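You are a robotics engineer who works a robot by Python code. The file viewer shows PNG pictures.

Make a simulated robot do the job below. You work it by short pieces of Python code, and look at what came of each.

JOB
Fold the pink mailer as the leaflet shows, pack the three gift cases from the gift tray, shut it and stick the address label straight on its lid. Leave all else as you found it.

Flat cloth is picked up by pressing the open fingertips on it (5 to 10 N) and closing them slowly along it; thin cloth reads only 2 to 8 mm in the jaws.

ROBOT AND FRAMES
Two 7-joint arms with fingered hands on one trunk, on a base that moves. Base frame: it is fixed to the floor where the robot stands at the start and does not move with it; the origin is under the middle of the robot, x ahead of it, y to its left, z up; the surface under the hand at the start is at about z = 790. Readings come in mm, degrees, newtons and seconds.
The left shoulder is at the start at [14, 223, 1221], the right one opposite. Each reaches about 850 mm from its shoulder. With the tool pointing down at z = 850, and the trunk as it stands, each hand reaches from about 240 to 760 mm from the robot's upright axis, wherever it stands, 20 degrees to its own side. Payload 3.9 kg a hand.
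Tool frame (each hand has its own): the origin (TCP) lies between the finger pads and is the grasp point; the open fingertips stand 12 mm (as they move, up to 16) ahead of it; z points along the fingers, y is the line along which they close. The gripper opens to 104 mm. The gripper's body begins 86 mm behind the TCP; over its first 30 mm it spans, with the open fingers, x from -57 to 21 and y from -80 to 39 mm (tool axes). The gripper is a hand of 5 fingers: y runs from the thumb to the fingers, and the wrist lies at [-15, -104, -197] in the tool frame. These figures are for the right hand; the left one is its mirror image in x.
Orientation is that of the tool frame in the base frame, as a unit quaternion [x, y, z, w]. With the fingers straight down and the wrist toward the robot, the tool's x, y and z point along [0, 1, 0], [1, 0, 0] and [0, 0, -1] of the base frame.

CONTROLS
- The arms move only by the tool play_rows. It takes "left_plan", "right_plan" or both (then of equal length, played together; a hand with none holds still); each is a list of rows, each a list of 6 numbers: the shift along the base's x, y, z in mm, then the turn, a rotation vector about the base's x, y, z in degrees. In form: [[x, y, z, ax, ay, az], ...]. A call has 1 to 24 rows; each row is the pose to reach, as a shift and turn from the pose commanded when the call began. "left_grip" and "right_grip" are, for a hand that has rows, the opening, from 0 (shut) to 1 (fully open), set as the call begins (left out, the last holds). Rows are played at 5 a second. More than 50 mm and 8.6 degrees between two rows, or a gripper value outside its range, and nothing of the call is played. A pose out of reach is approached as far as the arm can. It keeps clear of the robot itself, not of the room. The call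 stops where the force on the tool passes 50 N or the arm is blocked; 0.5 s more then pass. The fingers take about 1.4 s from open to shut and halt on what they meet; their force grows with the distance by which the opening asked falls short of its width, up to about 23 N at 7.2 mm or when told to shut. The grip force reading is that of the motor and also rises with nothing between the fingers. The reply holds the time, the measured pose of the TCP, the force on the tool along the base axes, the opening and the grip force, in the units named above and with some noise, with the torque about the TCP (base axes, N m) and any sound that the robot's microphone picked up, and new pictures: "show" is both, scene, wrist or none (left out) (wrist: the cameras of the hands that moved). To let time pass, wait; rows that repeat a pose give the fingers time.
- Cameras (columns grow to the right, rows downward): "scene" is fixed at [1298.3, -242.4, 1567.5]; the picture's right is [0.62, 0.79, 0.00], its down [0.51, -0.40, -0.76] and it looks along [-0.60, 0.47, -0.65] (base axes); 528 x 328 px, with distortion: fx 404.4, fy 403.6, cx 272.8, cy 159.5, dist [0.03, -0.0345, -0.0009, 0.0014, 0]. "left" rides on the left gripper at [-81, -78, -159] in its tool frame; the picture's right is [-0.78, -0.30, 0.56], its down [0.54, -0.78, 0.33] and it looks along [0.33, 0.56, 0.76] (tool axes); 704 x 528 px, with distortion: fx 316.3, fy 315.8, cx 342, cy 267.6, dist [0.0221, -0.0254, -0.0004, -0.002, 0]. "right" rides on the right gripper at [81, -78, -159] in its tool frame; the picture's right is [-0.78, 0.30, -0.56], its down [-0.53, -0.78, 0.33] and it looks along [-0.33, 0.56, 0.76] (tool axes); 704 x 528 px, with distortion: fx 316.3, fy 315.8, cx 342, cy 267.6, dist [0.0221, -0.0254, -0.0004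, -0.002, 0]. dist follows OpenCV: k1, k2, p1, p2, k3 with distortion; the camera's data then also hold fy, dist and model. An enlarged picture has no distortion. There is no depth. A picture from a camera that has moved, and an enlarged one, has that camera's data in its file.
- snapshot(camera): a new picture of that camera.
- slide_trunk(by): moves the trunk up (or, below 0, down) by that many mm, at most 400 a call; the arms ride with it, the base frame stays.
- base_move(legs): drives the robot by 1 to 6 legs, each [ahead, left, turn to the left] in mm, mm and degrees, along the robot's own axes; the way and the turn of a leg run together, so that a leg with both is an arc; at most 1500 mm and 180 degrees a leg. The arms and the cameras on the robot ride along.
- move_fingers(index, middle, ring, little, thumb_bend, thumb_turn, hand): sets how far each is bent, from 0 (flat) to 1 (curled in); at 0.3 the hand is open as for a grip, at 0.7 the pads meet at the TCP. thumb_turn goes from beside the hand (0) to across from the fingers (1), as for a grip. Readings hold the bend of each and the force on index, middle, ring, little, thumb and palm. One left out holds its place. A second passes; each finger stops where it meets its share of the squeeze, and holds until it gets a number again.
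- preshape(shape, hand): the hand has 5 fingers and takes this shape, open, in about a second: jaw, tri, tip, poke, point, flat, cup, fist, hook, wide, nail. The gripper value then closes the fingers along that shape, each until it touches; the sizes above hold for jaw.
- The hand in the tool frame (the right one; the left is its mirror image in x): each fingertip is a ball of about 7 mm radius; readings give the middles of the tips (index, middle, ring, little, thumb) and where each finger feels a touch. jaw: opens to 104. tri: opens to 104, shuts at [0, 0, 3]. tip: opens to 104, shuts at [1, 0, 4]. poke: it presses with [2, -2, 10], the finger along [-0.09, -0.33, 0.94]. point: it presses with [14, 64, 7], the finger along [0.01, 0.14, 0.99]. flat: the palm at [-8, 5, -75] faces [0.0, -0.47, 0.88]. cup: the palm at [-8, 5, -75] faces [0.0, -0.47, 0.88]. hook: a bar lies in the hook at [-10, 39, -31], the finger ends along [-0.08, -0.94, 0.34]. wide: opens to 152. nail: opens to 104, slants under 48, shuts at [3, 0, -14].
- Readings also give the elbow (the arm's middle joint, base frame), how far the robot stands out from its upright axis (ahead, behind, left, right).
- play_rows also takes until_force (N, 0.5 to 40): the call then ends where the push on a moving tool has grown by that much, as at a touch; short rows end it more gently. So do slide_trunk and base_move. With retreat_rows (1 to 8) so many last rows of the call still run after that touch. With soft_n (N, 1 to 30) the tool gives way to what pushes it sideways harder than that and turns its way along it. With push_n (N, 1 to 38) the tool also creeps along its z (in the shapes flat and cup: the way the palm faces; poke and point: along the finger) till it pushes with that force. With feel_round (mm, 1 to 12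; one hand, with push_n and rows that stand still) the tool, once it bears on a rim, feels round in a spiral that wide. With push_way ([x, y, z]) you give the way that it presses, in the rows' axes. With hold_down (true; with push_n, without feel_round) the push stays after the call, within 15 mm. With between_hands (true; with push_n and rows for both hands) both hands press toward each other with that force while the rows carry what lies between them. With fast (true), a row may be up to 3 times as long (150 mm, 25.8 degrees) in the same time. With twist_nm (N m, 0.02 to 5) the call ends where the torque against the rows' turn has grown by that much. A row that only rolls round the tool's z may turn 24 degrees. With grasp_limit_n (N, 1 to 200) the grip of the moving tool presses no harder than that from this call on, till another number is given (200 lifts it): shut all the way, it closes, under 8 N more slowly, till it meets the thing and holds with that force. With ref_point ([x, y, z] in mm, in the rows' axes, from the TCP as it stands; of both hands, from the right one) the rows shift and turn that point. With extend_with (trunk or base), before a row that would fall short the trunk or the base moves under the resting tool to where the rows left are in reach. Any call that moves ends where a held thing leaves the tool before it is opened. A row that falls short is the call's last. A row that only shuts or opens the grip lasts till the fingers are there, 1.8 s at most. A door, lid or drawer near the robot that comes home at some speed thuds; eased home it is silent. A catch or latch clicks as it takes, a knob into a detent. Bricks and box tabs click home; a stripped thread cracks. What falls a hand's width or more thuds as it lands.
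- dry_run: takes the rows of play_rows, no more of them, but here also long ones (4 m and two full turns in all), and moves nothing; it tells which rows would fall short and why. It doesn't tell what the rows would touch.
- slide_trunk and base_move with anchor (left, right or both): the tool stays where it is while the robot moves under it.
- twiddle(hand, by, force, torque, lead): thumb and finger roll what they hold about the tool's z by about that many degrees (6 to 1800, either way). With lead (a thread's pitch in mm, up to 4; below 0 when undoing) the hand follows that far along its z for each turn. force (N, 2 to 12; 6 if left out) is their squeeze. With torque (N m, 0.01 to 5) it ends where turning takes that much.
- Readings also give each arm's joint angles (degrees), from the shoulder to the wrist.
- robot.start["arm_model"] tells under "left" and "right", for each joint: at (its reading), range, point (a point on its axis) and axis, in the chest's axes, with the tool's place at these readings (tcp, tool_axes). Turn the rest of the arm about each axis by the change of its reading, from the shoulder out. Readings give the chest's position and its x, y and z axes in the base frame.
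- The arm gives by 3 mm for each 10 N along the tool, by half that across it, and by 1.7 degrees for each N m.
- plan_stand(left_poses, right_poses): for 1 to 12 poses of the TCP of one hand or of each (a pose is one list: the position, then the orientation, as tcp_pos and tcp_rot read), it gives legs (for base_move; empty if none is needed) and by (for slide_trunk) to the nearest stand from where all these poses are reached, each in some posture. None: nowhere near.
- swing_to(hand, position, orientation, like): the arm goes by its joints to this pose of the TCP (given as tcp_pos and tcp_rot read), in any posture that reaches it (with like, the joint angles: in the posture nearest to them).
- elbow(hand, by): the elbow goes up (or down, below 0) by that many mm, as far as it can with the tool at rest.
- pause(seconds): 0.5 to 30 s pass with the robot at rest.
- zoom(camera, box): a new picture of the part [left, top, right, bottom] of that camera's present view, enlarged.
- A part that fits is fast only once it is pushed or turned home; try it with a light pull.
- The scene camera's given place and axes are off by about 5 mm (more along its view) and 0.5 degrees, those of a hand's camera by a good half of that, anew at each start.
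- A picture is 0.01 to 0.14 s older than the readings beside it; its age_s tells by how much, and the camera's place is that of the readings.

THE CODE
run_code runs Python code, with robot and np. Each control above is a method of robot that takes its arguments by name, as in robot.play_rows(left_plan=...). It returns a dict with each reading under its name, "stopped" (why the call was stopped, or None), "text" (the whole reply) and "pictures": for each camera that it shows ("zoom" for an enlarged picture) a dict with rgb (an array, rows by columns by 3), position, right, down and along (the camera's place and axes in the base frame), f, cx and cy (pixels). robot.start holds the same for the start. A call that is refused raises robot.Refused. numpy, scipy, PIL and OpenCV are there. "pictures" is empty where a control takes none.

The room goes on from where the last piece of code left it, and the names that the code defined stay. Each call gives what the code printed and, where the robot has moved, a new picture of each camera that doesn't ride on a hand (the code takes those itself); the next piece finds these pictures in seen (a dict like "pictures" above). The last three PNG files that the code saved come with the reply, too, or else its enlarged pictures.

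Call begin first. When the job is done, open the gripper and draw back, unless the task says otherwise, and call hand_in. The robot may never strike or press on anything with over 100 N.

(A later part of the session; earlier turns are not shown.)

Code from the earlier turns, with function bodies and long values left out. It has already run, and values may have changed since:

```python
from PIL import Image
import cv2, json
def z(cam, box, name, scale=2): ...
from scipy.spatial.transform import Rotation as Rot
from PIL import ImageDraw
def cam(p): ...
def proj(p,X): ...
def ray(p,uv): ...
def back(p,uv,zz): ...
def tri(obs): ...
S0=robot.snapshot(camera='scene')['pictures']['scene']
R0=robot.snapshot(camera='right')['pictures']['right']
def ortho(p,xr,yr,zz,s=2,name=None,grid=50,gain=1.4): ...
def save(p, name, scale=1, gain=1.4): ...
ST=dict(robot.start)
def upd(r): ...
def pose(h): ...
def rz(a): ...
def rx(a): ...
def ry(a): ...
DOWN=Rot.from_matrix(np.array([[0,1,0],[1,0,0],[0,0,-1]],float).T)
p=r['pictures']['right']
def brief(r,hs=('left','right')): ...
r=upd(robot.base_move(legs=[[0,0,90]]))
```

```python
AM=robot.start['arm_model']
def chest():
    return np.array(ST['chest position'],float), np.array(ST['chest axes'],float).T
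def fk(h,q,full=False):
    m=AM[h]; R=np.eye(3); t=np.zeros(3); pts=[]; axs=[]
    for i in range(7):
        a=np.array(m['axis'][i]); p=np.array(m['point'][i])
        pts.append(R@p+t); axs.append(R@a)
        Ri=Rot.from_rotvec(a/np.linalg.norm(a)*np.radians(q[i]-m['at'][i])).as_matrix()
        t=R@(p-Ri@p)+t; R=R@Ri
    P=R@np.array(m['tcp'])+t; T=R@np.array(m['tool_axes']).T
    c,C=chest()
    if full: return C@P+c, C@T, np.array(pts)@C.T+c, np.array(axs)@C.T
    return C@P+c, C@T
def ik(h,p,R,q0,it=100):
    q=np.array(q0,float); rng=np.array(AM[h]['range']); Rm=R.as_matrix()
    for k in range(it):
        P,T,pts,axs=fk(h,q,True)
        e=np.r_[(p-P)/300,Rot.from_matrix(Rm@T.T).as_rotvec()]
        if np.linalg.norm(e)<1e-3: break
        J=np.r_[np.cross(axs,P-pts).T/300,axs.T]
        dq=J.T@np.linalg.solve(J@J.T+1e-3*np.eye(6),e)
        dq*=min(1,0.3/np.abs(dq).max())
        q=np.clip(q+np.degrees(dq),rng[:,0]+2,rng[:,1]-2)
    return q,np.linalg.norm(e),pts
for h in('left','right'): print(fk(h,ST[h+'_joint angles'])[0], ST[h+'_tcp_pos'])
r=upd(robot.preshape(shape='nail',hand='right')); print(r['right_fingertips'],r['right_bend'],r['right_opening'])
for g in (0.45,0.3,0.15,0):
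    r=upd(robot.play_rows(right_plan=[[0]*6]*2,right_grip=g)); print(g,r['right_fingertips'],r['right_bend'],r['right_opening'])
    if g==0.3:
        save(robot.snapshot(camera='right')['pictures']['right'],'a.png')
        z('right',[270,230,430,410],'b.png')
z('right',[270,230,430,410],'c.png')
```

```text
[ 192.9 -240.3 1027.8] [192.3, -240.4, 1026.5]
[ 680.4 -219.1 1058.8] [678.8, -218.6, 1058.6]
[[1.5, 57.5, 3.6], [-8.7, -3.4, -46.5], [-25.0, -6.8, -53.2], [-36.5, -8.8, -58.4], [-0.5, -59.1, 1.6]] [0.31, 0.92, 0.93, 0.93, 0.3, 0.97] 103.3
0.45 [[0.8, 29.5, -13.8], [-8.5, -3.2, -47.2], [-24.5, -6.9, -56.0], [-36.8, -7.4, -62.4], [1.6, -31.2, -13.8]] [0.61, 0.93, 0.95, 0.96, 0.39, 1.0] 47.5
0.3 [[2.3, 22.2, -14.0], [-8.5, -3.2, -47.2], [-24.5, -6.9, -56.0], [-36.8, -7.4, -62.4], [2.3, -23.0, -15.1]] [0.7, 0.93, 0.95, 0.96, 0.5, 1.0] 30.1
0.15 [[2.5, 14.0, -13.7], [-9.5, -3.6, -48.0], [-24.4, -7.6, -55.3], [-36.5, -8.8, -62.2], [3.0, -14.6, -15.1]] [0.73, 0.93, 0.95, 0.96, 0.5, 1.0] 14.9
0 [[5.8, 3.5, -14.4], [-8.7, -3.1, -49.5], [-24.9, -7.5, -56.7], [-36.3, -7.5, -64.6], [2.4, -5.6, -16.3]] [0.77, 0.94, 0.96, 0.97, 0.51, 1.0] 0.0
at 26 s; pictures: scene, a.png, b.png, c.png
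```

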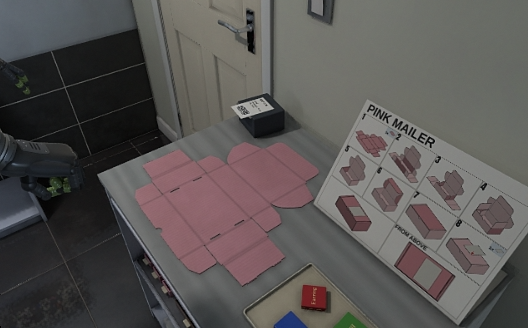

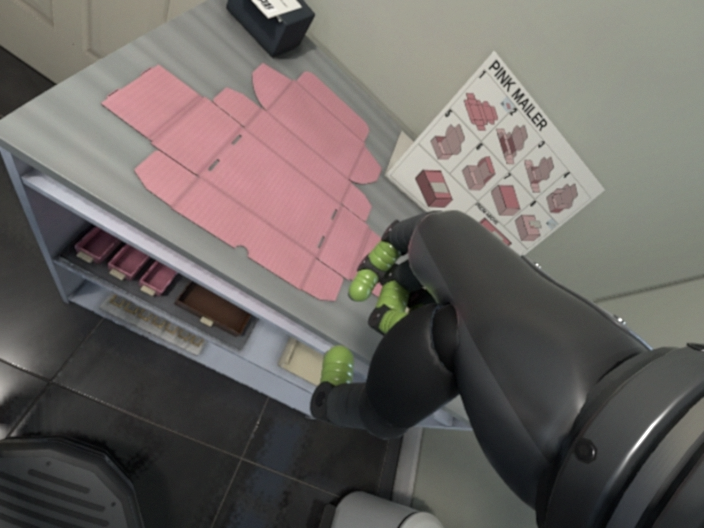

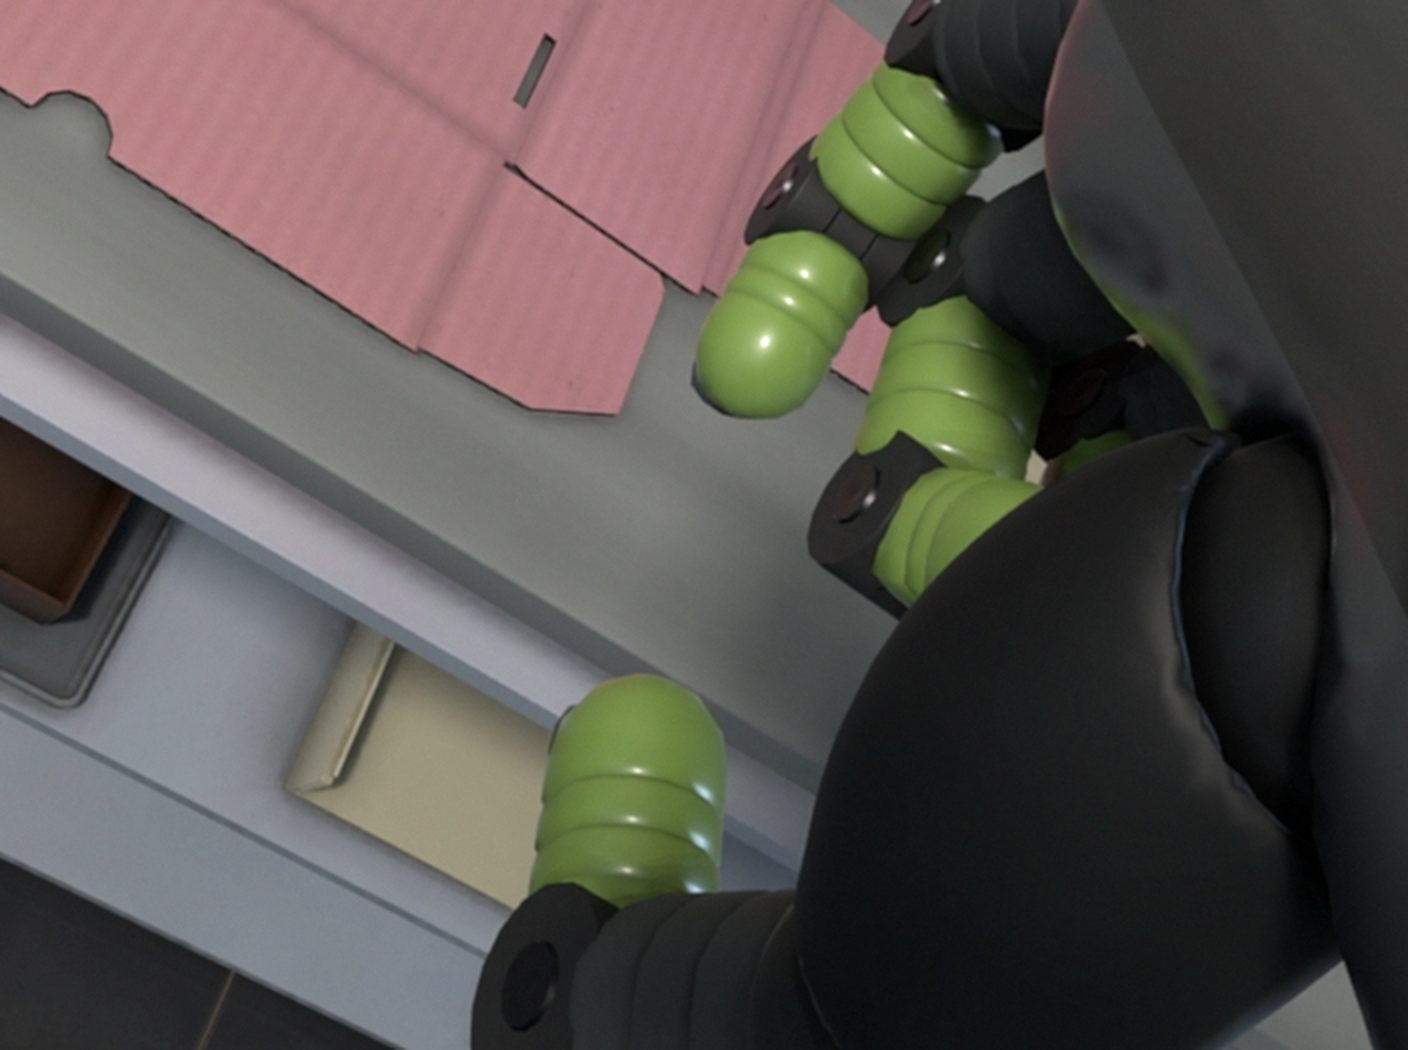

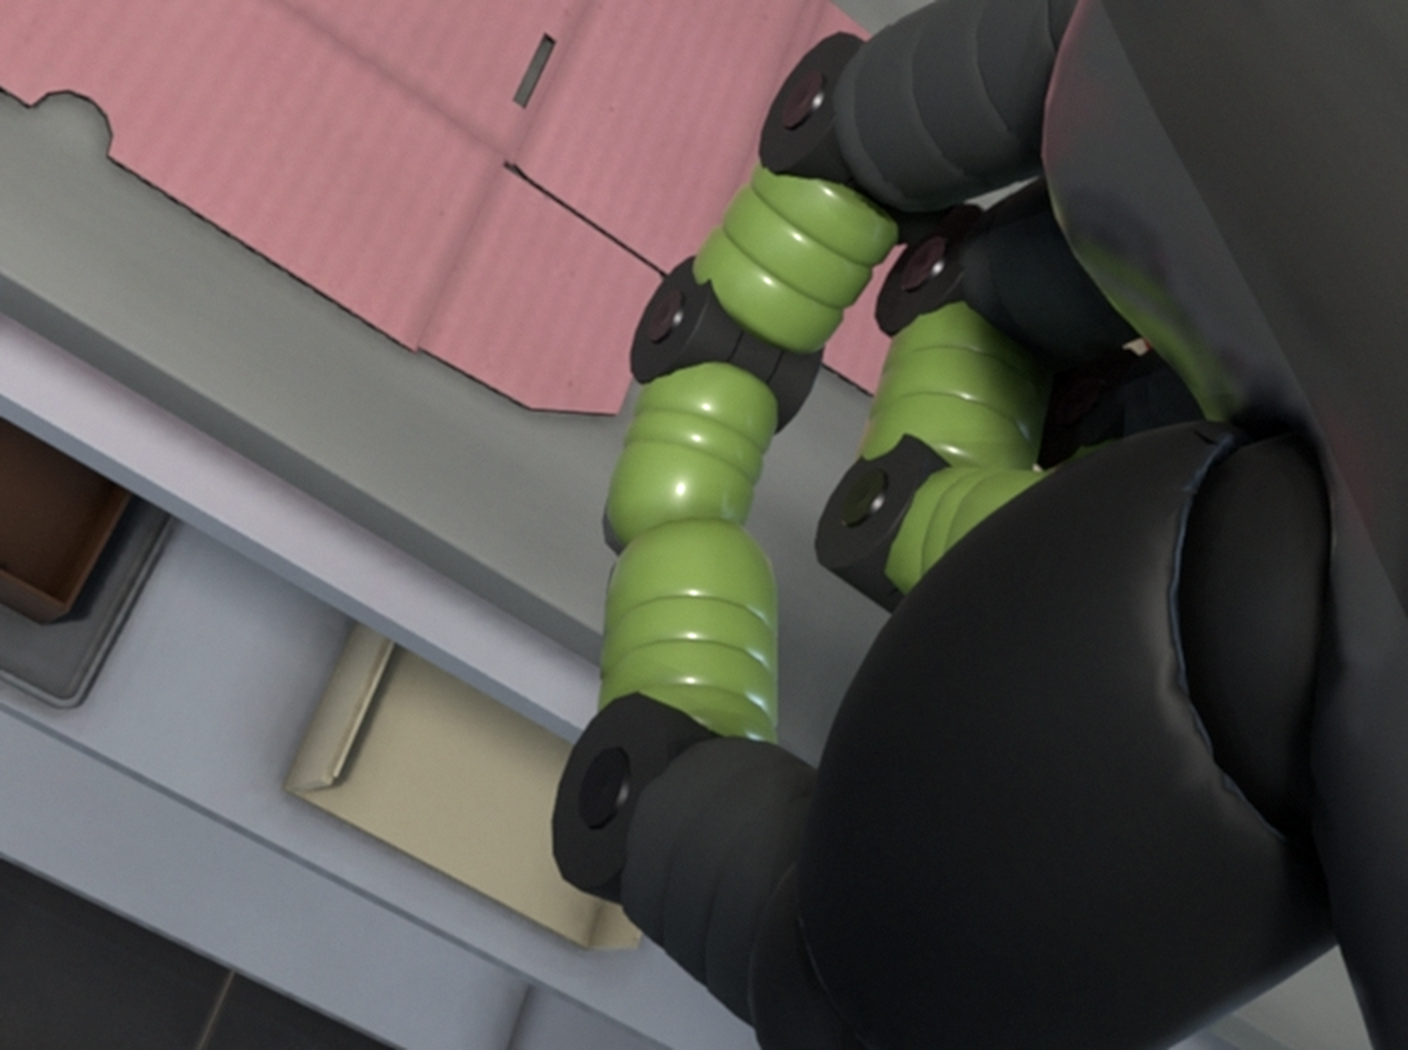

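```python
F0=rz(90)*DOWN
CMD={}
def sync(h=None):
    for k in ([h] if h else ['left','right']): CMD[k]=pose(k)
sync()
LOG=[]
def play(paths, **kw):
    """paths: {hand:[(p,R),...]} absolute poses, <=24 each"""
    args=dict(kw)
    for h,P in paths.items():
        p0,R0_=CMD[h]
        args[h+'_plan']=[[float(v) for v in np.r_[np.array(p)-p0,(R*R0_.inv()).as_rotvec(degrees=True)]] for p,R in P]
    r=upd(robot.play_rows(**args)); LOG.append(r['text'])
    for h,P in paths.items():
        pm,Rm=pose(h)
        special=any(k in kw for k in('push_n','soft_n'))
        if r['stopped'] or special or np.linalg.norm(pm-P[-1][0])>6: CMD[h]=(pm,Rm)
        else: CMD[h]=(np.array(P[-1][0],float),P[-1][1])
    for line in r['text'].split('\n'):
        if any(w in line.lower() for w in('sound','click','short','thud','heard','microphone','reach')): print('  >>',line)
    return r
def interp(a,b,n):
    rv=(b[1]*a[1].inv()).as_rotvec()
    return [(a[0]+(np.array(b[0],float)-a[0])*i/n, Rot.from_rotvec(rv*i/n)*a[1]) for i in range(1,n+1)]
def go(left=None,right=None,step=35,ang=7,hold=0,**kw):
    T={h:t for h,t in(('left',left),('right',right)) if t is not None}
    n=1
    for h in T:
        p,R=T[h]; p=CMD[h][0] if p is None else np.array(p,float); R=CMD[h][1] if R is None else R; T[h]=(p,R)
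        n=max(n,int(np.ceil(np.linalg.norm(p-CMD[h][0])/step)),int(np.ceil(np.degrees((R*CMD[h][1].inv()).magnitude())/ang)))
    P={h:interp(CMD[h],T[h],n)+[T[h]]*hold for h in T}
    return follow(P,**kw)
def follow(P,**kw):
    n=len(next(iter(P.values())))
    for i in range(0,n,24):
        r=play({h:P[h][i:i+24] for h in P},**kw)
        if r['stopped']: print('STOP',r['stopped']); break
    return r
def st(hs=('left','right')):
    if isinstance(hs,str): hs=[hs]
    for h in hs:
        p,R=pose(h)
        print(f"{h}: p={p} ypr={(R*F0.inv()).as_euler('ZXY',degrees=True)} F={np.array(ST[h+'_contact_force'])} op={ST[h+'_opening']} ff={ST[h+'_finger forces']} q={np.round(ST[h+'_joint angles']).astype(int)} elb={np.round(ST[h+'_elbow']).astype(int)}")
def tips(h):
    p,R=pose(h); return p+R.apply(np.array(ST[h+'_fingertips']))
def snap(c): return robot.snapshot(camera=c)['pictures'][c]
r=upd(robot.preshape(shape='jaw',hand='right'))
for h,p,yaw in(('left',[430,-230,1000],-30),('right',[790,-230,1000],30)):
    for q0 in ([30,30,20,110,30,-100,-10],[30,30,-20,110,-30,-100,10],[60,40,-60,110,-110,90,-90],[60,40,60,110,110,90,90]):
        q,e,pts=ik(h,np.array(p),rz(yaw)*F0,q0); print(h,q,round(e,3),pts[3])
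```

```text
left [  29.5   13.1   -5.7  123.2   33.4 -111.6   -4.7] 0.0 [ 309.5 -477.9  949.1]
left [  29.2   10.6   -4.   123.2   31.2 -113.    -7.2] 0.001 [ 323.3 -477.2  946. ]
left [  63.    56.9  -61.4  123.2 -118.7   69.9 -148.4] 0.0 [ 117.3 -477.6 1138. ]
left [ 37.  -21.   23.6 125.  162.  113.  123.4] 0.447 [ 491.3 -446.9  981.5]
right [  27.5   14.7   -2.5  125.6   33.9 -112.6   -4.2] 0.001 [ 910.7 -473.1  945.6]
right [  27.6   13.9   -2.1  125.6   33.2 -113.    -4.9] 0.001 [ 906.5 -472.6  944.7]
right [  61.6   61.2  -60.4  125.5 -118.7   69.2 -146.8] 0.0 [1107.  -473.  1143.9]
right [ 37.8 -21.   27.  127.2 162.  113.  121.6] 0.439 [ 718.4 -438.1  983.9]
at 27 s; pictures: scene
```

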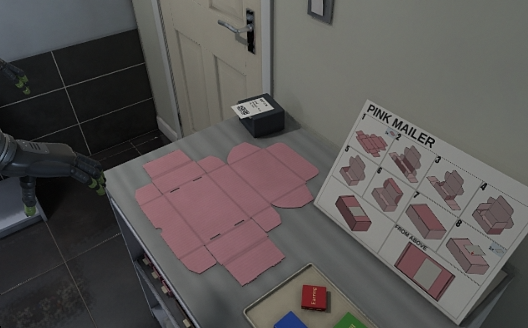

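```python
def swing(h,p,R,like=None):
    kw={} if like is None else dict(like=[float(v) for v in like])
    r=upd(robot.swing_to(hand=h,position=[float(v) for v in p],orientation=[float(v) for v in R.as_quat()],**kw)); sync(h); 
    if r['stopped']: print('STOP',r['stopped'])
    return r
for h,p,yaw in(('left',[400,-270,1000],-15),('right',[820,-270,1000],15)):
    q,e,pts=ik(h,np.array(p),rz(yaw)*F0,[45,45,-35,120,55,-85,25]); print(q,e,pts[3])
    try: swing(h,p,rz(yaw)*F0,q)
    except robot.Refused as ex: print(ex)
st()
r=upd(robot.base_move(legs=[[215,-15,-1.7]])); sync(); print(r['robot x, y, heading'], r['stopped']); st()
L1=snap('left');R1=snap('right'); save(L1,'a.png'); save(R1,'b.png')
```

```text
[ 37.8  52.5 -32.9 134.3  49.1 -89.6  40. ] 0.00021267717602057521 [ 129.6 -514.4 1064.1]
[ 34.6  56.8 -29.9 136.6  49.8 -88.4  42.2] 0.0006454573185826042 [1098.1 -510.4 1073.3]
left: p=[ 401.1 -270.4 1000.3] ypr=[-15.2  -0.    0.2] F=[0.  0.2 0.5] op=104.0 ff=[0.1, 0.0, 0.0, 0.0, 0.0, 0.0] q=[ 38  52 -33 134  49 -90  40] elb=[ 132 -514 1064]
right: p=[ 819.3 -269.6  999. ] ypr=[14.8 -0.1 -0.1] F=[ 0.2  0.3 -0.6] op=97.2 ff=[0.0, 0.0, 0.1, 0.0, 0.0, 0.0] q=[ 35  56 -30 136  50 -89  42] elb=[1098 -509 1075]
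[623.7, -441.0, 89.9] None
left: p=[ 424.4  -48.2 1000.1] ypr=[-16.8  -0.1   0.1] F=[-0.2 -0.4 -0.6] op=104.0 ff=[0.1, 0.0, 0.1, 0.1, 0.1, 0.0] q=[ 38  52 -33 134  49 -90  40] elb=[ 149 -284 1060]
right: p=[843.3 -58.4 999.5] ypr=[13.3 -0.  -0.1] F=[-0.6 -0.8 -0.1] op=97.2 ff=[0.0, 0.0, 0.0, 0.1, 0.0, 0.1] q=[ 35  57 -30 136  50 -89  42] elb=[1114 -308 1072]
at 40 s; pictures: scene, a.png, b.png
```

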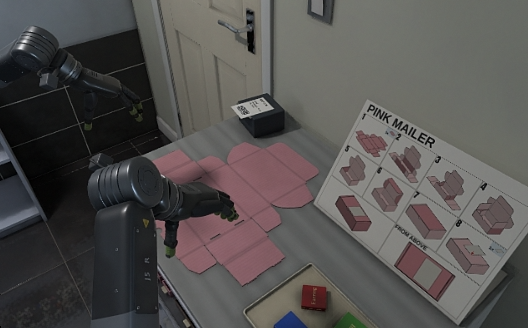

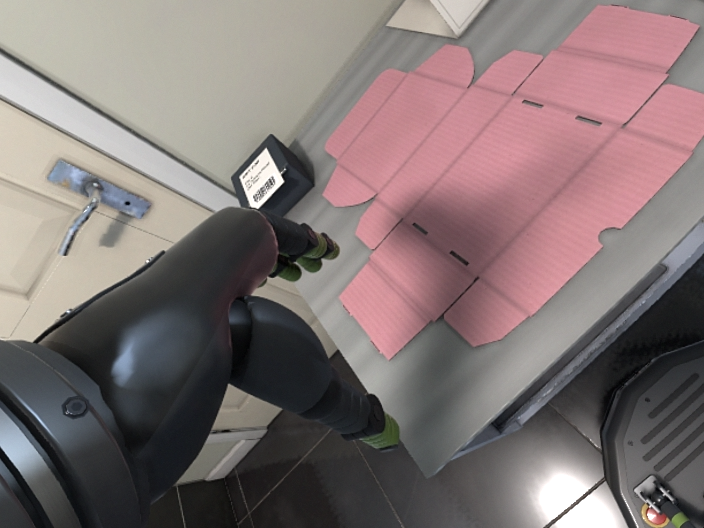

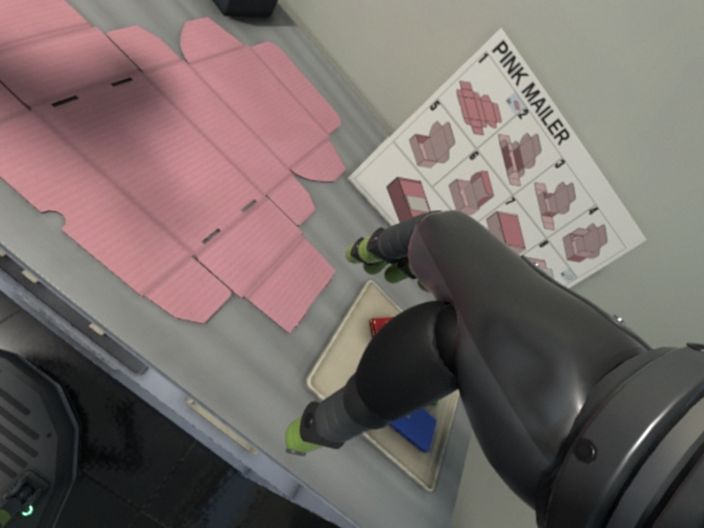

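```python
pl=robot.zoom(camera='left',box=[320,0,704,370])['pictures']['zoom']
pr=robot.zoom(camera='right',box=[0,0,380,340])['pictures']['zoom']
ortho(pl,(340,900),(-130,420),792,2,'a.png',gain=1.1)
ortho(pr,(340,900),(-130,420),792,2,'b.png',gain=1.1)
```

```text
at 42 s; pictures: a.png, b.png
```

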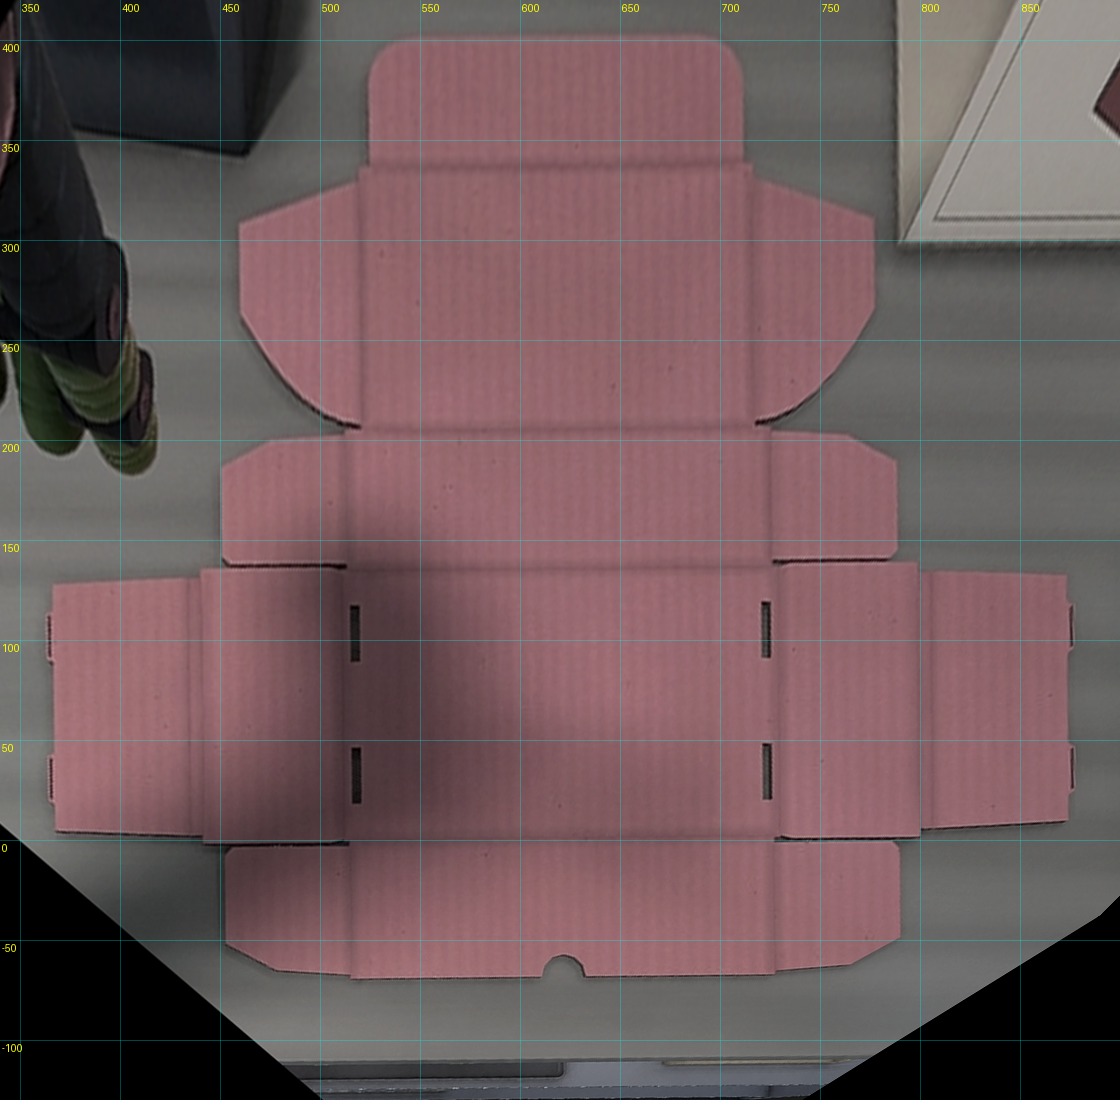

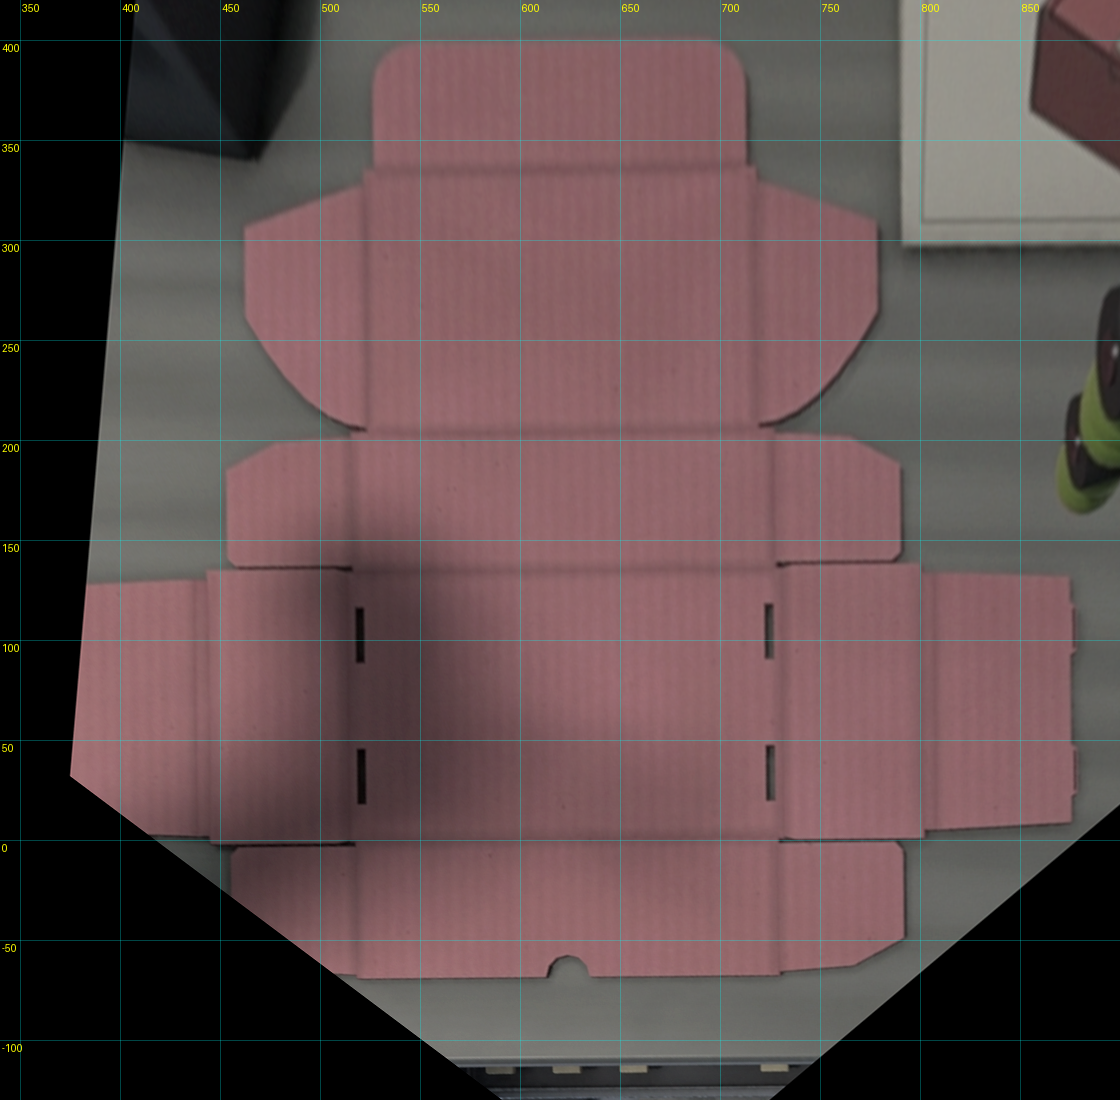

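```python
FT={}
r=upd(robot.preshape(shape='flat',hand='right')); print('flat',r['right_fingertips'],r['right_bend'])
for b in (0,0.15,0.3,0.45,0.6,0.75,0.9,1.0):
    r=upd(robot.move_fingers(hand='right',index=b,middle=b,ring=b,little=b,thumb_bend=0,thumb_turn=0)); FT[b]=r['right_fingertips']; print(b,r['right_fingertips'],r['right_bend'])
r=upd(robot.move_fingers(hand='right',index=0,middle=0,ring=0,little=0))
for tt in (0,0.5,1):
    for tb in (0,0.3,0.6,1):
        r=upd(robot.move_fingers(hand='right',thumb_bend=tb,thumb_turn=tt)); print('thumb',tt,tb,r['right_fingertips'][4],r['right_bend'][4:])
for s in('point','poke','hook','fist','tri','tip','wide','cup'):
    r=upd(robot.preshape(shape=s,hand='right')); print(s,r['right_fingertips'],r['right_bend'])
```

```text
flat [[11.2, 92.0, -19.4], [-10.8, 100.9, -14.7], [-31.3, 96.1, -22.4], [-52.8, 71.2, -31.1], [47.0, 52.5, -45.1]] [0.02, 0.04, 0.01, 0.05, 0.33, 0.09]
0 [[12.1, 99.2, -28.0], [-11.5, 106.2, -19.3], [-33.4, 98.3, -23.9], [-55.0, 75.6, -37.3], [104.3, -10.9, -72.3]] [0.0, 0.0, 0.0, 0.0, 0.33, 0.07]
0.15 [[7.7, 77.1, -6.9], [-10.4, 85.0, -3.1], [-30.3, 80.3, -9.1], [-51.2, 66.7, -25.6], [107.0, -44.7, -88.5]] [0.16, 0.15, 0.15, 0.15, 0.03, 0.0]
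0.3 [[5.7, 57.3, 3.4], [-11.0, 60.1, 4.4], [-27.9, 59.9, -0.4], [-46.9, 55.6, -17.7], [107.0, -44.7, -88.5]] [0.33, 0.3, 0.3, 0.31, 0.03, 0.0]
0.45 [[6.1, 41.8, 5.0], [-9.2, 40.6, 3.9], [-27.7, 40.7, 0.4], [-48.1, 40.7, -11.6], [107.0, -44.7, -88.5]] [0.42, 0.45, 0.44, 0.45, 0.03, 0.0]
0.6 [[6.1, 19.4, 4.0], [-10.9, 20.2, 4.1], [-26.5, 21.8, 0.0], [-52.2, 32.5, -11.2], [106.0, -44.4, -90.6]] [0.59, 0.6, 0.6, 0.49, 0.03, 0.0]
0.75 [[5.2, -4.4, -2.6], [-9.7, -2.3, -4.7], [-25.6, -3.0, -9.1], [-47.7, 2.1, -15.2], [106.0, -44.4, -90.6]] [0.75, 0.75, 0.75, 0.72, 0.03, 0.0]
0.9 [[3.8, -14.9, -19.8], [-10.3, -16.0, -27.7], [-23.4, -19.6, -30.7], [-38.4, -16.4, -30.9], [106.0, -44.4, -90.6]] [0.82, 0.85, 0.85, 0.82, 0.03, 0.0]
1.0 [[3.7, -17.9, -38.6], [-10.1, -13.7, -49.4], [-24.2, -17.5, -54.0], [-38.1, -20.9, -50.6], [106.0, -44.4, -90.6]] [0.9, 0.95, 0.95, 0.92, 0.03, 0.0]
thumb 0 0 [106.0, -44.4, -90.6] [0.02, 0.0]
thumb 0 0.3 [108.6, -28.6, -80.3] [0.29, 0.01]
thumb 0 0.6 [96.7, 4.0, -68.0] [0.4, 0.12]
thumb 0 1 [45.4, 44.2, -54.2] [1.0, 0.17]
thumb 0.5 0 [86.9, -55.3, -38.9] [0.21, 0.31]
thumb 0.5 0.3 [72.3, -56.2, -21.0] [0.31, 0.51]
thumb 0.5 0.6 [67.6, -37.6, -14.0] [0.33, 0.48]
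thumb 0.5 1 [38.4, 31.1, -28.5] [0.97, 0.26]
thumb 1 0 [73.5, -62.5, -26.8] [0.21, 0.41]
thumb 1 0.3 [14.9, -60.4, 0.5] [0.3, 0.9]
thumb 1 0.6 [-3.5, -37.0, 5.9] [0.32, 1.0]
thumb 1 1 [2.1, 5.4, 2.3] [0.32, 1.0]
point [[13.9, 65.2, -0.8], [-10.4, -8.0, -52.4], [-25.6, -10.4, -60.2], [-38.1, -9.8, -62.4], [17.9, 31.6, -25.2]] [0.27, 0.96, 0.98, 0.96, 1.0, 0.62]
poke [[1.7, 3.5, 3.9], [-8.7, -3.2, -41.7], [-24.7, -7.3, -49.4], [-37.2, -9.2, -57.1], [12.3, 0.8, -36.8]] [0.69, 0.9, 0.91, 0.93, 1.0, 0.92]
hook [[8.4, 35.8, -13.3], [-11.3, 38.7, -9.6], [-27.8, 34.2, -14.7], [-48.1, 25.6, -28.4], [48.8, 48.6, -43.0]] [0.55, 0.52, 0.55, 0.62, 0.77, 0.14]
fist [[5.6, -6.3, -55.3], [-9.8, -8.0, -52.4], [-24.8, -10.0, -58.6], [-37.0, -11.2, -59.5], [20.9, 21.0, -18.7]] [0.99, 0.97, 0.98, 0.95, 0.89, 0.63]
tri [[9.4, 52.7, 4.5], [-8.9, 54.9, 3.4], [-25.5, -7.2, -57.2], [-36.2, -8.6, -62.8], [3.7, -53.1, 4.3]] [0.34, 0.33, 0.96, 0.97, 0.17, 0.98]
tip [[0.4, 57.9, 2.5], [-9.2, -2.9, -42.9], [-25.4, -7.8, -55.6], [-37.3, -8.0, -61.5], [0.2, -59.0, 2.4]] [0.3, 0.9, 0.95, 0.96, 0.34, 0.97]
wide [[6.1, 80.9, -12.8], [-11.5, 81.4, -12.1], [-27.5, 74.0, -11.3], [-46.1, 70.3, -28.9], [-0.3, -84.0, -13.6]] [0.16, 0.17, 0.2, 0.14, 0.0, 1.0]
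cup [[19.3, 97.4, -27.4], [-8.5, 110.2, -23.8], [-37.8, 100.2, -26.9], [-61.6, 76.2, -38.1], [58.5, 34.4, -31.9]] [0.0, 0.0, 0.0, 0.0, 0.7, 0.31]
at 81 s; pictures: scene
```

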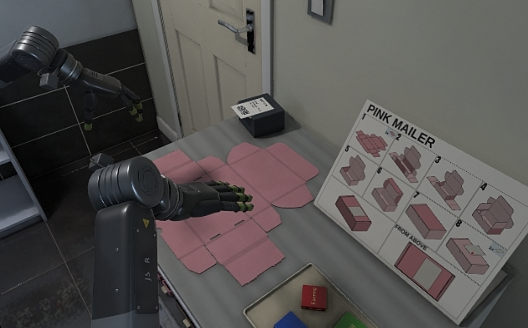

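```python
def ori(yaw=0,pitch=0,roll=0):
    # pitch>0: tool z swings forward (fingers toward horizontal); roll about the hand's forward horizontal axis
    return rz(yaw)*rx(pitch)*ry(roll)*F0
def shape(h,s,wait=1):
    r=upd(robot.preshape(shape=s,hand=h))
    if wait: r=upd(robot.pause(seconds=wait))
    return r
def fing(h,n=1,**kw):
    for i in range(n): r=upd(robot.move_fingers(hand=h,**kw))
    return r
go(left=([500,-20,930],ori(-75,55)),right=([720,30,900],ori(0,0)))
st()
def crop_at(c,X,half,name=None,p=None):
    p=p or snap(c); u,v=proj(p,X)[0]; H,W=p['rgb'].shape[:2]
    hw=half; hh=half*H/W
    u=np.clip(u,hw,W-hw); v=np.clip(v,hh,H-hh)
    q=robot.zoom(camera=c,box=[float(u-hw),float(v-hh),float(u+hw),float(v+hh)])['pictures']['zoom']
    if name: save(q,name)
    return q
def look(p,target,up=(0,0,1),fov=40,size=(600,450),gain=1.5):
    """re-render picture p as an upright virtual camera aimed at target"""
    c=np.array(p['position'],float); a=np.array(target,float)-c; a/=np.linalg.norm(a)
    rgt=np.cross(a,up); rgt/=np.linalg.norm(rgt); dn=np.cross(a,rgt); W,H=size; f=W/2/np.tan(np.radians(fov/2))
    U,V=np.meshgrid(np.arange(W),np.arange(H)); D=a+((U.ravel()-W/2)/f)[:,None]*rgt+((V.ravel()-H/2)/f)[:,None]*dn
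    uv=proj(p,c+100*D)
    im=cv2.remap(np.asarray(p['rgb']).astype(np.uint8),uv[:,0].reshape(H,W).astype(np.float32),uv[:,1].reshape(H,W).astype(np.float32),cv2.INTER_CUBIC)
    return dict(rgb=np.clip(im.astype(float)*gain,0,255).astype(np.uint8),position=c,right=rgt,down=dn,along=a,f=f,fy=f,cx=W/2,cy=H/2,dist=None)
def tile(ps,name,cols=2):
    ims=[Image.fromarray(p['rgb']) if isinstance(p,dict) else p for p in ps]; w=max(i.width for i in ims); hh=max(i.height for i in ims)
    rows=(len(ims)+cols-1)//cols; I=Image.new('RGB',(w*min(cols,len(ims)),hh*rows))
    for k,i in enumerate(ims): I.paste(i,((k%cols)*w,(k//cols)*hh))
    I.save(name)
out=[]
for s in('point','poke','nail','jaw'):
    shape('right',s)
    if s=='nail': upd(robot.play_rows(right_plan=[[0]*6]*3,right_grip=0.42))
    print(s,ST['right_fingertips'])
    q=crop_at('left',[720,10,950],150); out.append(look(q,[720,10,950],fov=42,gain=2))
    if s=='nail':
        tp=tips('right'); m=(tp[0]+tp[4])/2; q=crop_at('left',m,58); tile([look(q,m,fov=16,size=(900,500),gain=2)],'b.png')
tile(out,'a.png')
```

```text
left: p=[498.7 -21.  930.8] ypr=[-74.7  55.2  -0.1] F=[0.  0.9 0.3] op=104.0 ff=[0.0, 0.0, 0.0, 0.0, 0.1, 0.0] q=[ 11  37 -17  94 129 -58 -88] elb=[ 210 -360  960]
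right: p=[719.3  28.1 900.6] ypr=[-0.2 -0.1 -0.1] F=[0.7 0.3 0.3] op=59.2 ff=[0.1, 0.1, 0.0, 0.1, 0.0, 0.0] q=[ 40  26 -51 112  18 -92  54] elb=[ 976 -226  994]
point [[13.1, 58.1, 3.1], [-9.9, -6.6, -57.2], [-25.3, -9.7, -63.1], [-36.6, -9.6, -67.2], [18.1, 30.7, -27.1]]
poke [[2.8, -1.2, 3.2], [-9.7, -4.0, -46.5], [-25.3, -7.3, -54.9], [-37.5, -8.7, -61.0], [6.1, -3.7, -41.0]]
nail [[0.5, 27.9, -14.3], [-9.7, -4.0, -46.5], [-24.7, -7.0, -55.6], [-36.9, -8.1, -61.8], [0.7, -30.0, -15.5]]
jaw [[6.2, 58.2, 3.1], [-11.0, 59.3, 4.1], [-26.8, 59.2, -0.2], [-42.8, 57.3, -18.6], [0.3, -58.8, 2.0]]
at 96 s; pictures: scene, b.png, a.png
```

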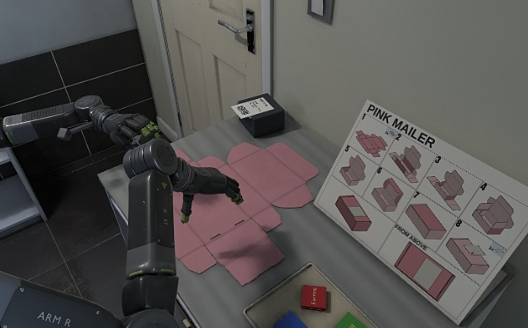

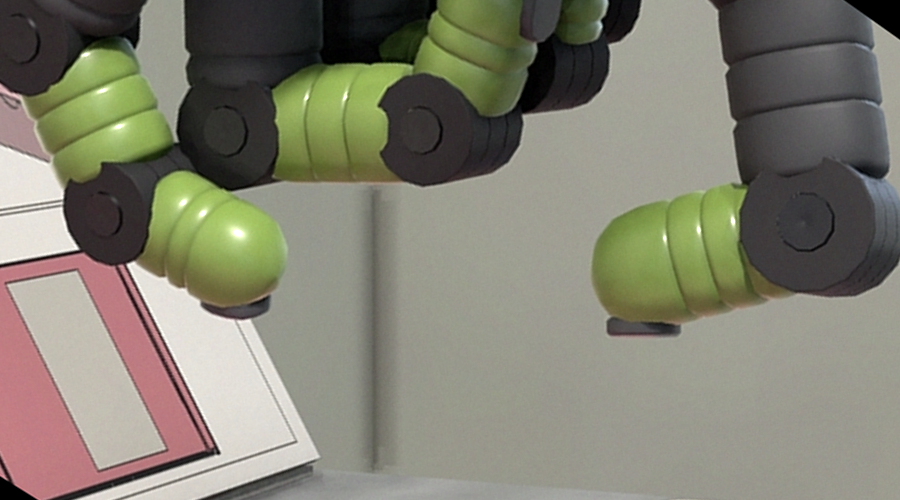

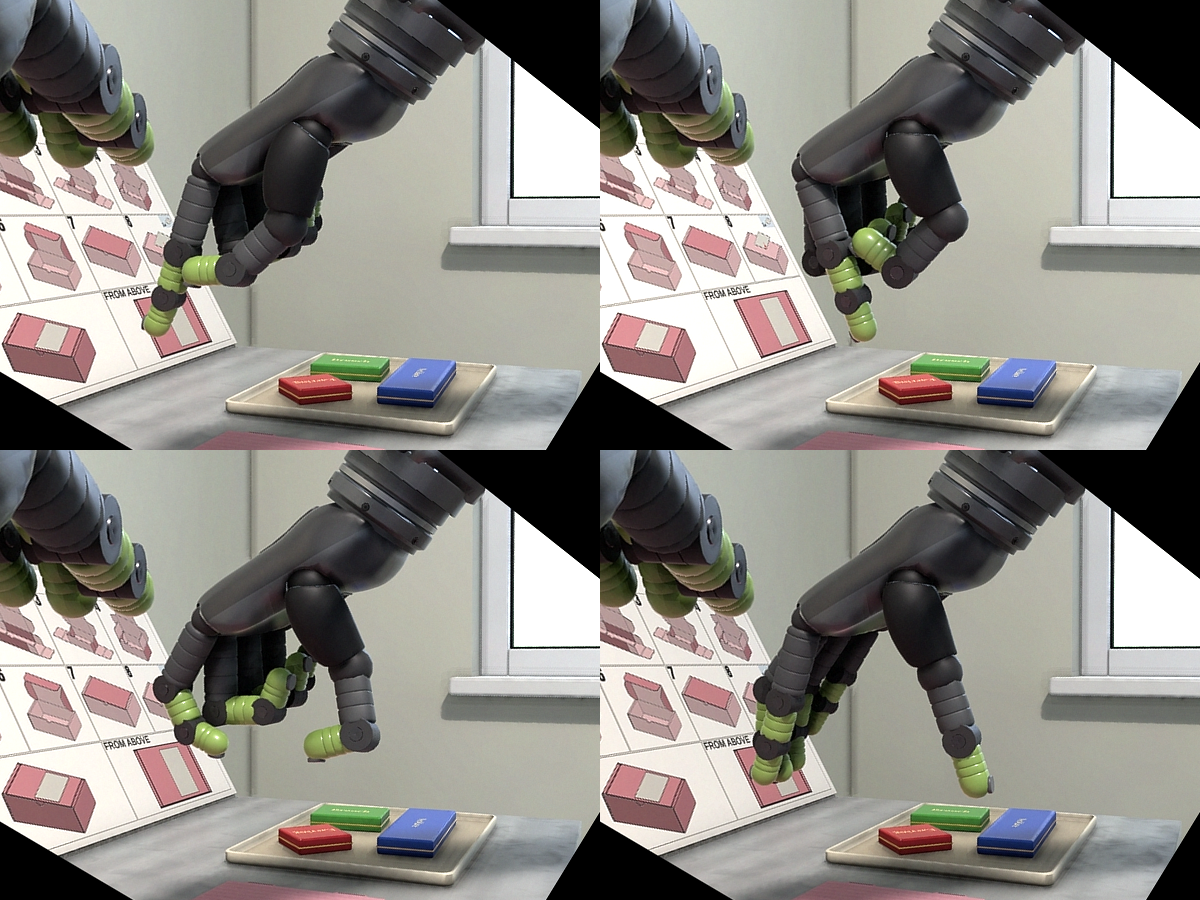

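```python
go(left=([500,0,930],ori(-50,0)),right=([760,-60,930],ori(20,0)))
shape('left','poke')
def tippose(h,i,X,R):
    """TCP pose that puts the centre of fingertip i at X"""
    return (np.array(X,float)-R.apply(np.array(ST[h+'_fingertips'][i],float)),R)
RL=ori(-60,0)
go(left=tippose('left',0,[545,60,815],RL))
st('left'); print(tips('left')[0])
def touch(h,d,f=2,step=1.5):
    p,R=CMD[h]; n=int(np.ceil(np.linalg.norm(d)/step)); n=min(n,24)
    r=play({h:interp((p,R),(p+np.array(d,float),R),n)},until_force=f)
    return r
r=touch('left',[0,0,-26],2); print(r['stopped']); st('left'); print(tips('left')[0])
print(r['text'])
```

```text
left: p=[543.4  64.4 817.6] ypr=[-59.7   0.3   0. ] F=[-0.3  0.3 -0.4] op=0.1 ff=[0.0, 0.0, 0.0, 0.0, 0.1, 0.0] q=[ 45  30 -56  84  64 -57 -21] elb=[ 251 -210 1021]
[544.6  62.2 814.7]
stopped in row 12 (left hand): the force on the tool changed by as much as was asked; the commanded pose now lies on the row's line, as far along as the tool got
left: p=[543.   64.3 804.1] ypr=[-59.7   0.2  -0.1] F=[-0.5  0.5  0.7] op=0.1 ff=[0.1, 0.0, 0.0, 0.0, 0.0, 0.0] q=[ 44  29 -57  82  64 -55 -23] elb=[ 255 -213 1015]
[543.5  62.3 800.6]
time_s: 105.8
left_tcp_pos: [543.0, 64.3, 804.1]
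left_tcp_rot: [0.498, 0.867, 0.001, 0.002]
left_contact_force: [-0.5, 0.5, 0.7]
left_moment: [0.02, 0.02, 0.0]
left_opening: 0.1
left_finger_force: 0.1
left_shape: poke
left_bend: [0.71, 0.93, 0.95, 0.96, 1.0, 1.0]
left_finger forces: [0.1, 0.0, 0.0, 0.0, 0.0, 0.0]
left_fingertips: [[-2.0, -0.6, 3.5], [8.8, -4.2, -47.2], [25.5, -7.8, -54.6], [37.1, -7.8, -60.6], [-6.3, -2.2, -41.2]]
left_joint angles: [44.3, 29.0, -56.6, 82.3, 63.8, -55.1, -22.6]
left_elbow: [254.7, -213.1, 1014.9]
right_tcp_pos: [761.4, -61.0, 929.3]
right_tcp_rot: [-0.172, 0.985, 0.0, 0.0]
right_contact_force: [0.5, -0.9, -0.1]
right_moment: [0.0, 0.02, 0.0]
right_opening: 103.1
right_finger_force: 0.2
right_shape: jaw
right_bend: [0.3, 0.3, 0.3, 0.3, 0.3, 0.97]
right_finger forces: [0.0, 0.0, 0.0, 0.0, 0.1, 0.0]
right_fingertips: [[6.2, 58.2, 3.1], [-11.0, 59.3, 4.1], [-26.8, 59.2, -0.2], [-42.8, 57.3, -18.6], [0.3, -58.8, 2.0]]
right_joint angles: [33.8, 44.4, -45.6, 132.9, 33.7, -85.7, 42.5]
right_elbow: [1063.4, -281.5, 1023.7]
left joints allow a turn about the tool's z of: [80.0, -150.0]
trunk travel left (down, up): [-334.0, 57.0]
robot x, y, heading: [623.7, -441.1, 89.9]
stands out: [569.0, 346.0, 447.0, 519.0]
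chest position: [621.8, -464.7, 1220.0]
chest axes: [[0.0029, 0.9999, -0.0143], [-1.0, 0.003, 0.0002], [0.0003, 0.0143, 0.9999]]
stopped in row 12 (left hand): the force on the tool changed by as much as was asked; the commanded pose now lies on the row's line, as far along as the tool got
at 106 s; pictures: scene
```

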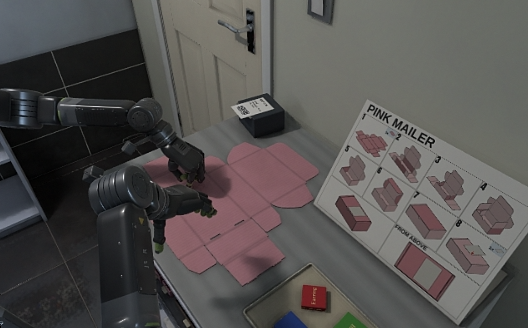

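```python
def hold(h,n=8,way=(0,0,-1)):
    r=play({h:[CMD[h]]*4},push_n=n,push_way=list(way),hold_down=True); return r
r=hold('left',8); st('left'); print(tips('left')[0])
shape('right','nail'); upd(robot.play_rows(right_plan=[[0]*6]*4,right_grip=0.42)); print(ST['right_fingertips'],ST['right_bend'])
fing('right',3,index=0.05,middle=0.05,ring=0.05,little=0.05); print(ST['right_fingertips'],ST['right_bend'])
RR=ori(0,0)
go(right=tippose('right',4,[700,-90,830],RR)); st()
go(right=tippose('right',4,[700,-90,812],RR),step=10)
r=touch('right',[0,0,-20],2,1); st(); print(tips('right'))
m=tips('right')[4]
q=crop_at('right',m,100); tile([look(q,m,fov=30,size=(700,500))],'a.png')
save(snap('left'),'b.png')
```

```text
left: p=[544.5  64.6 803.7] ypr=[-59.6   0.6  -0.1] F=[-1.   0.3  8.8] op=0.1 ff=[8.4, 0.0, 0.0, 0.0, 0.1, 0.0] q=[ 44  29 -56  82  64 -55 -23] elb=[ 257 -214 1010]
[545.5  61.6 801.5]
[[0.9, 27.9, -13.5], [-9.5, -4.3, -47.4], [-24.6, -7.3, -55.0], [-35.9, -8.3, -61.7], [0.8, -28.8, -15.4]] [0.63, 0.93, 0.95, 0.96, 0.41, 1.0]
[[10.6, 85.7, -15.3], [-10.9, 77.1, -4.5], [-29.9, 64.5, -9.0], [-46.7, 51.2, -24.0], [0.8, -28.8, -15.4]] [0.1, 0.2, 0.27, 0.4, 0.41, 1.0]
left: p=[544.6  64.6 801.1] ypr=[-59.6   0.5  -0.1] F=[2.  1.7 5.6] op=0.1 ff=[5.8, 0.1, 0.0, 0.0, 0.0, 0.0] q=[ 44  28 -57  82  64 -54 -23] elb=[ 260 -213 1014]
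right: p=[702.  -63.1 815.2] ypr=[-0.1 -0.1 -0.1] F=[-0.3  0.8  0.2] op=105.8 ff=[0.0, 0.0, 0.0, 0.0, 0.0, 0.0] q=[ 23  27 -57 119   2 -89  61] elb=[ 978 -304  951]
left: p=[542.   63.7 803.5] ypr=[-59.9   0.5  -0.1] F=[-3.4 -2.2  9.3] op=0.1 ff=[9.2, 0.1, 0.1, 0.0, 0.0, 0.0] q=[ 44  29 -56  82  64 -55 -23] elb=[ 257 -215 1015]
right: p=[700.8 -60.1 785. ] ypr=[ 0.1  0.8 -0.2] F=[0.1 1.5 4.5] op=105.8 ff=[0.0, 4.1, 0.0, 0.0, 0.0, 0.1] q=[ 22  27 -59 114  -1 -83  63] elb=[ 981 -311  943]
[[690.1  30.4 805. ]
 [712.4  37.8 797.5]
 [732.4  32.  804.1]
 [752.6  14.2 820.4]
 [700.  -89.1 800. ]]
at 123 s; pictures: scene, a.png, b.png
```

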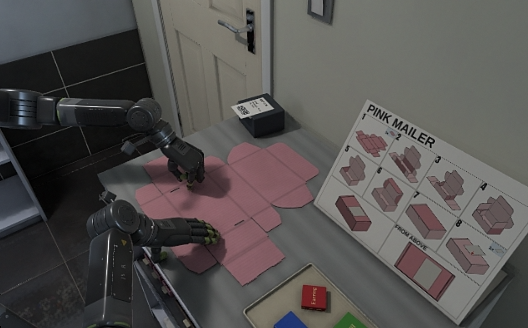

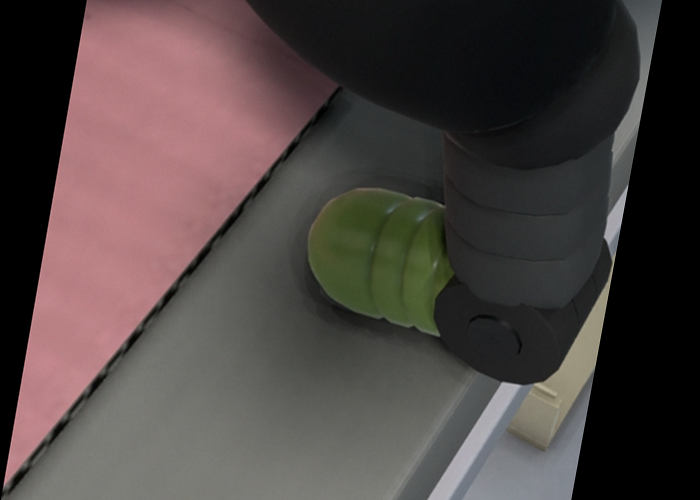

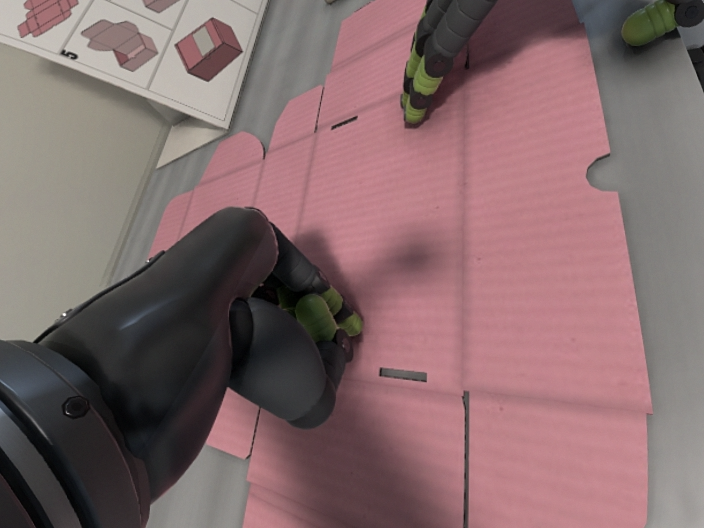

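```python
go(right=(CMD['right'][0]+[0,0,12],RR))
fing('right',2,index=0,middle=0,ring=0,little=0); print(ST['right_fingertips'],ST['right_bend'])
r=touch('right',[0,0,-20],2,1); st(); print(tips('right'))
m=tips('right')[4]
q=crop_at('left',m+[0,10,0],58); tile([look(q,m+[0,10,0],fov=16,size=(700,500))],'a.png')
```

```text
[[11.1, 96.4, -25.8], [-10.0, 105.9, -18.9], [-33.1, 97.1, -24.4], [-54.2, 77.9, -37.8], [0.8, -28.8, -15.4]] [0.01, 0.0, 0.01, 0.0, 0.41, 1.0]
left: p=[542.7  64.4 801.8] ypr=[-59.7   0.4  -0. ] F=[-2.1 -1.6  8.3] op=0.1 ff=[8.4, 0.1, 0.0, 0.0, 0.0, 0.1] q=[ 44  29 -56  81  64 -55 -23] elb=[ 256 -214 1014]
right: p=[702.  -62.4 782.6] ypr=[ 0.  -0.9  0.2] F=[0.4 0.7 0.9] op=110.9 ff=[0.1, 0.0, 0.0, 0.1, 1.3, 0.0] q=[ 22  27 -58 114   1 -83  62] elb=[ 978 -311  943]
[[691.   34.4 806.9]
 [712.1  43.8 799.8]
 [735.2  35.1 805.3]
 [756.3  16.1 818.9]
 [701.3 -90.9 798.5]]
at 130 s; pictures: scene, a.png
```

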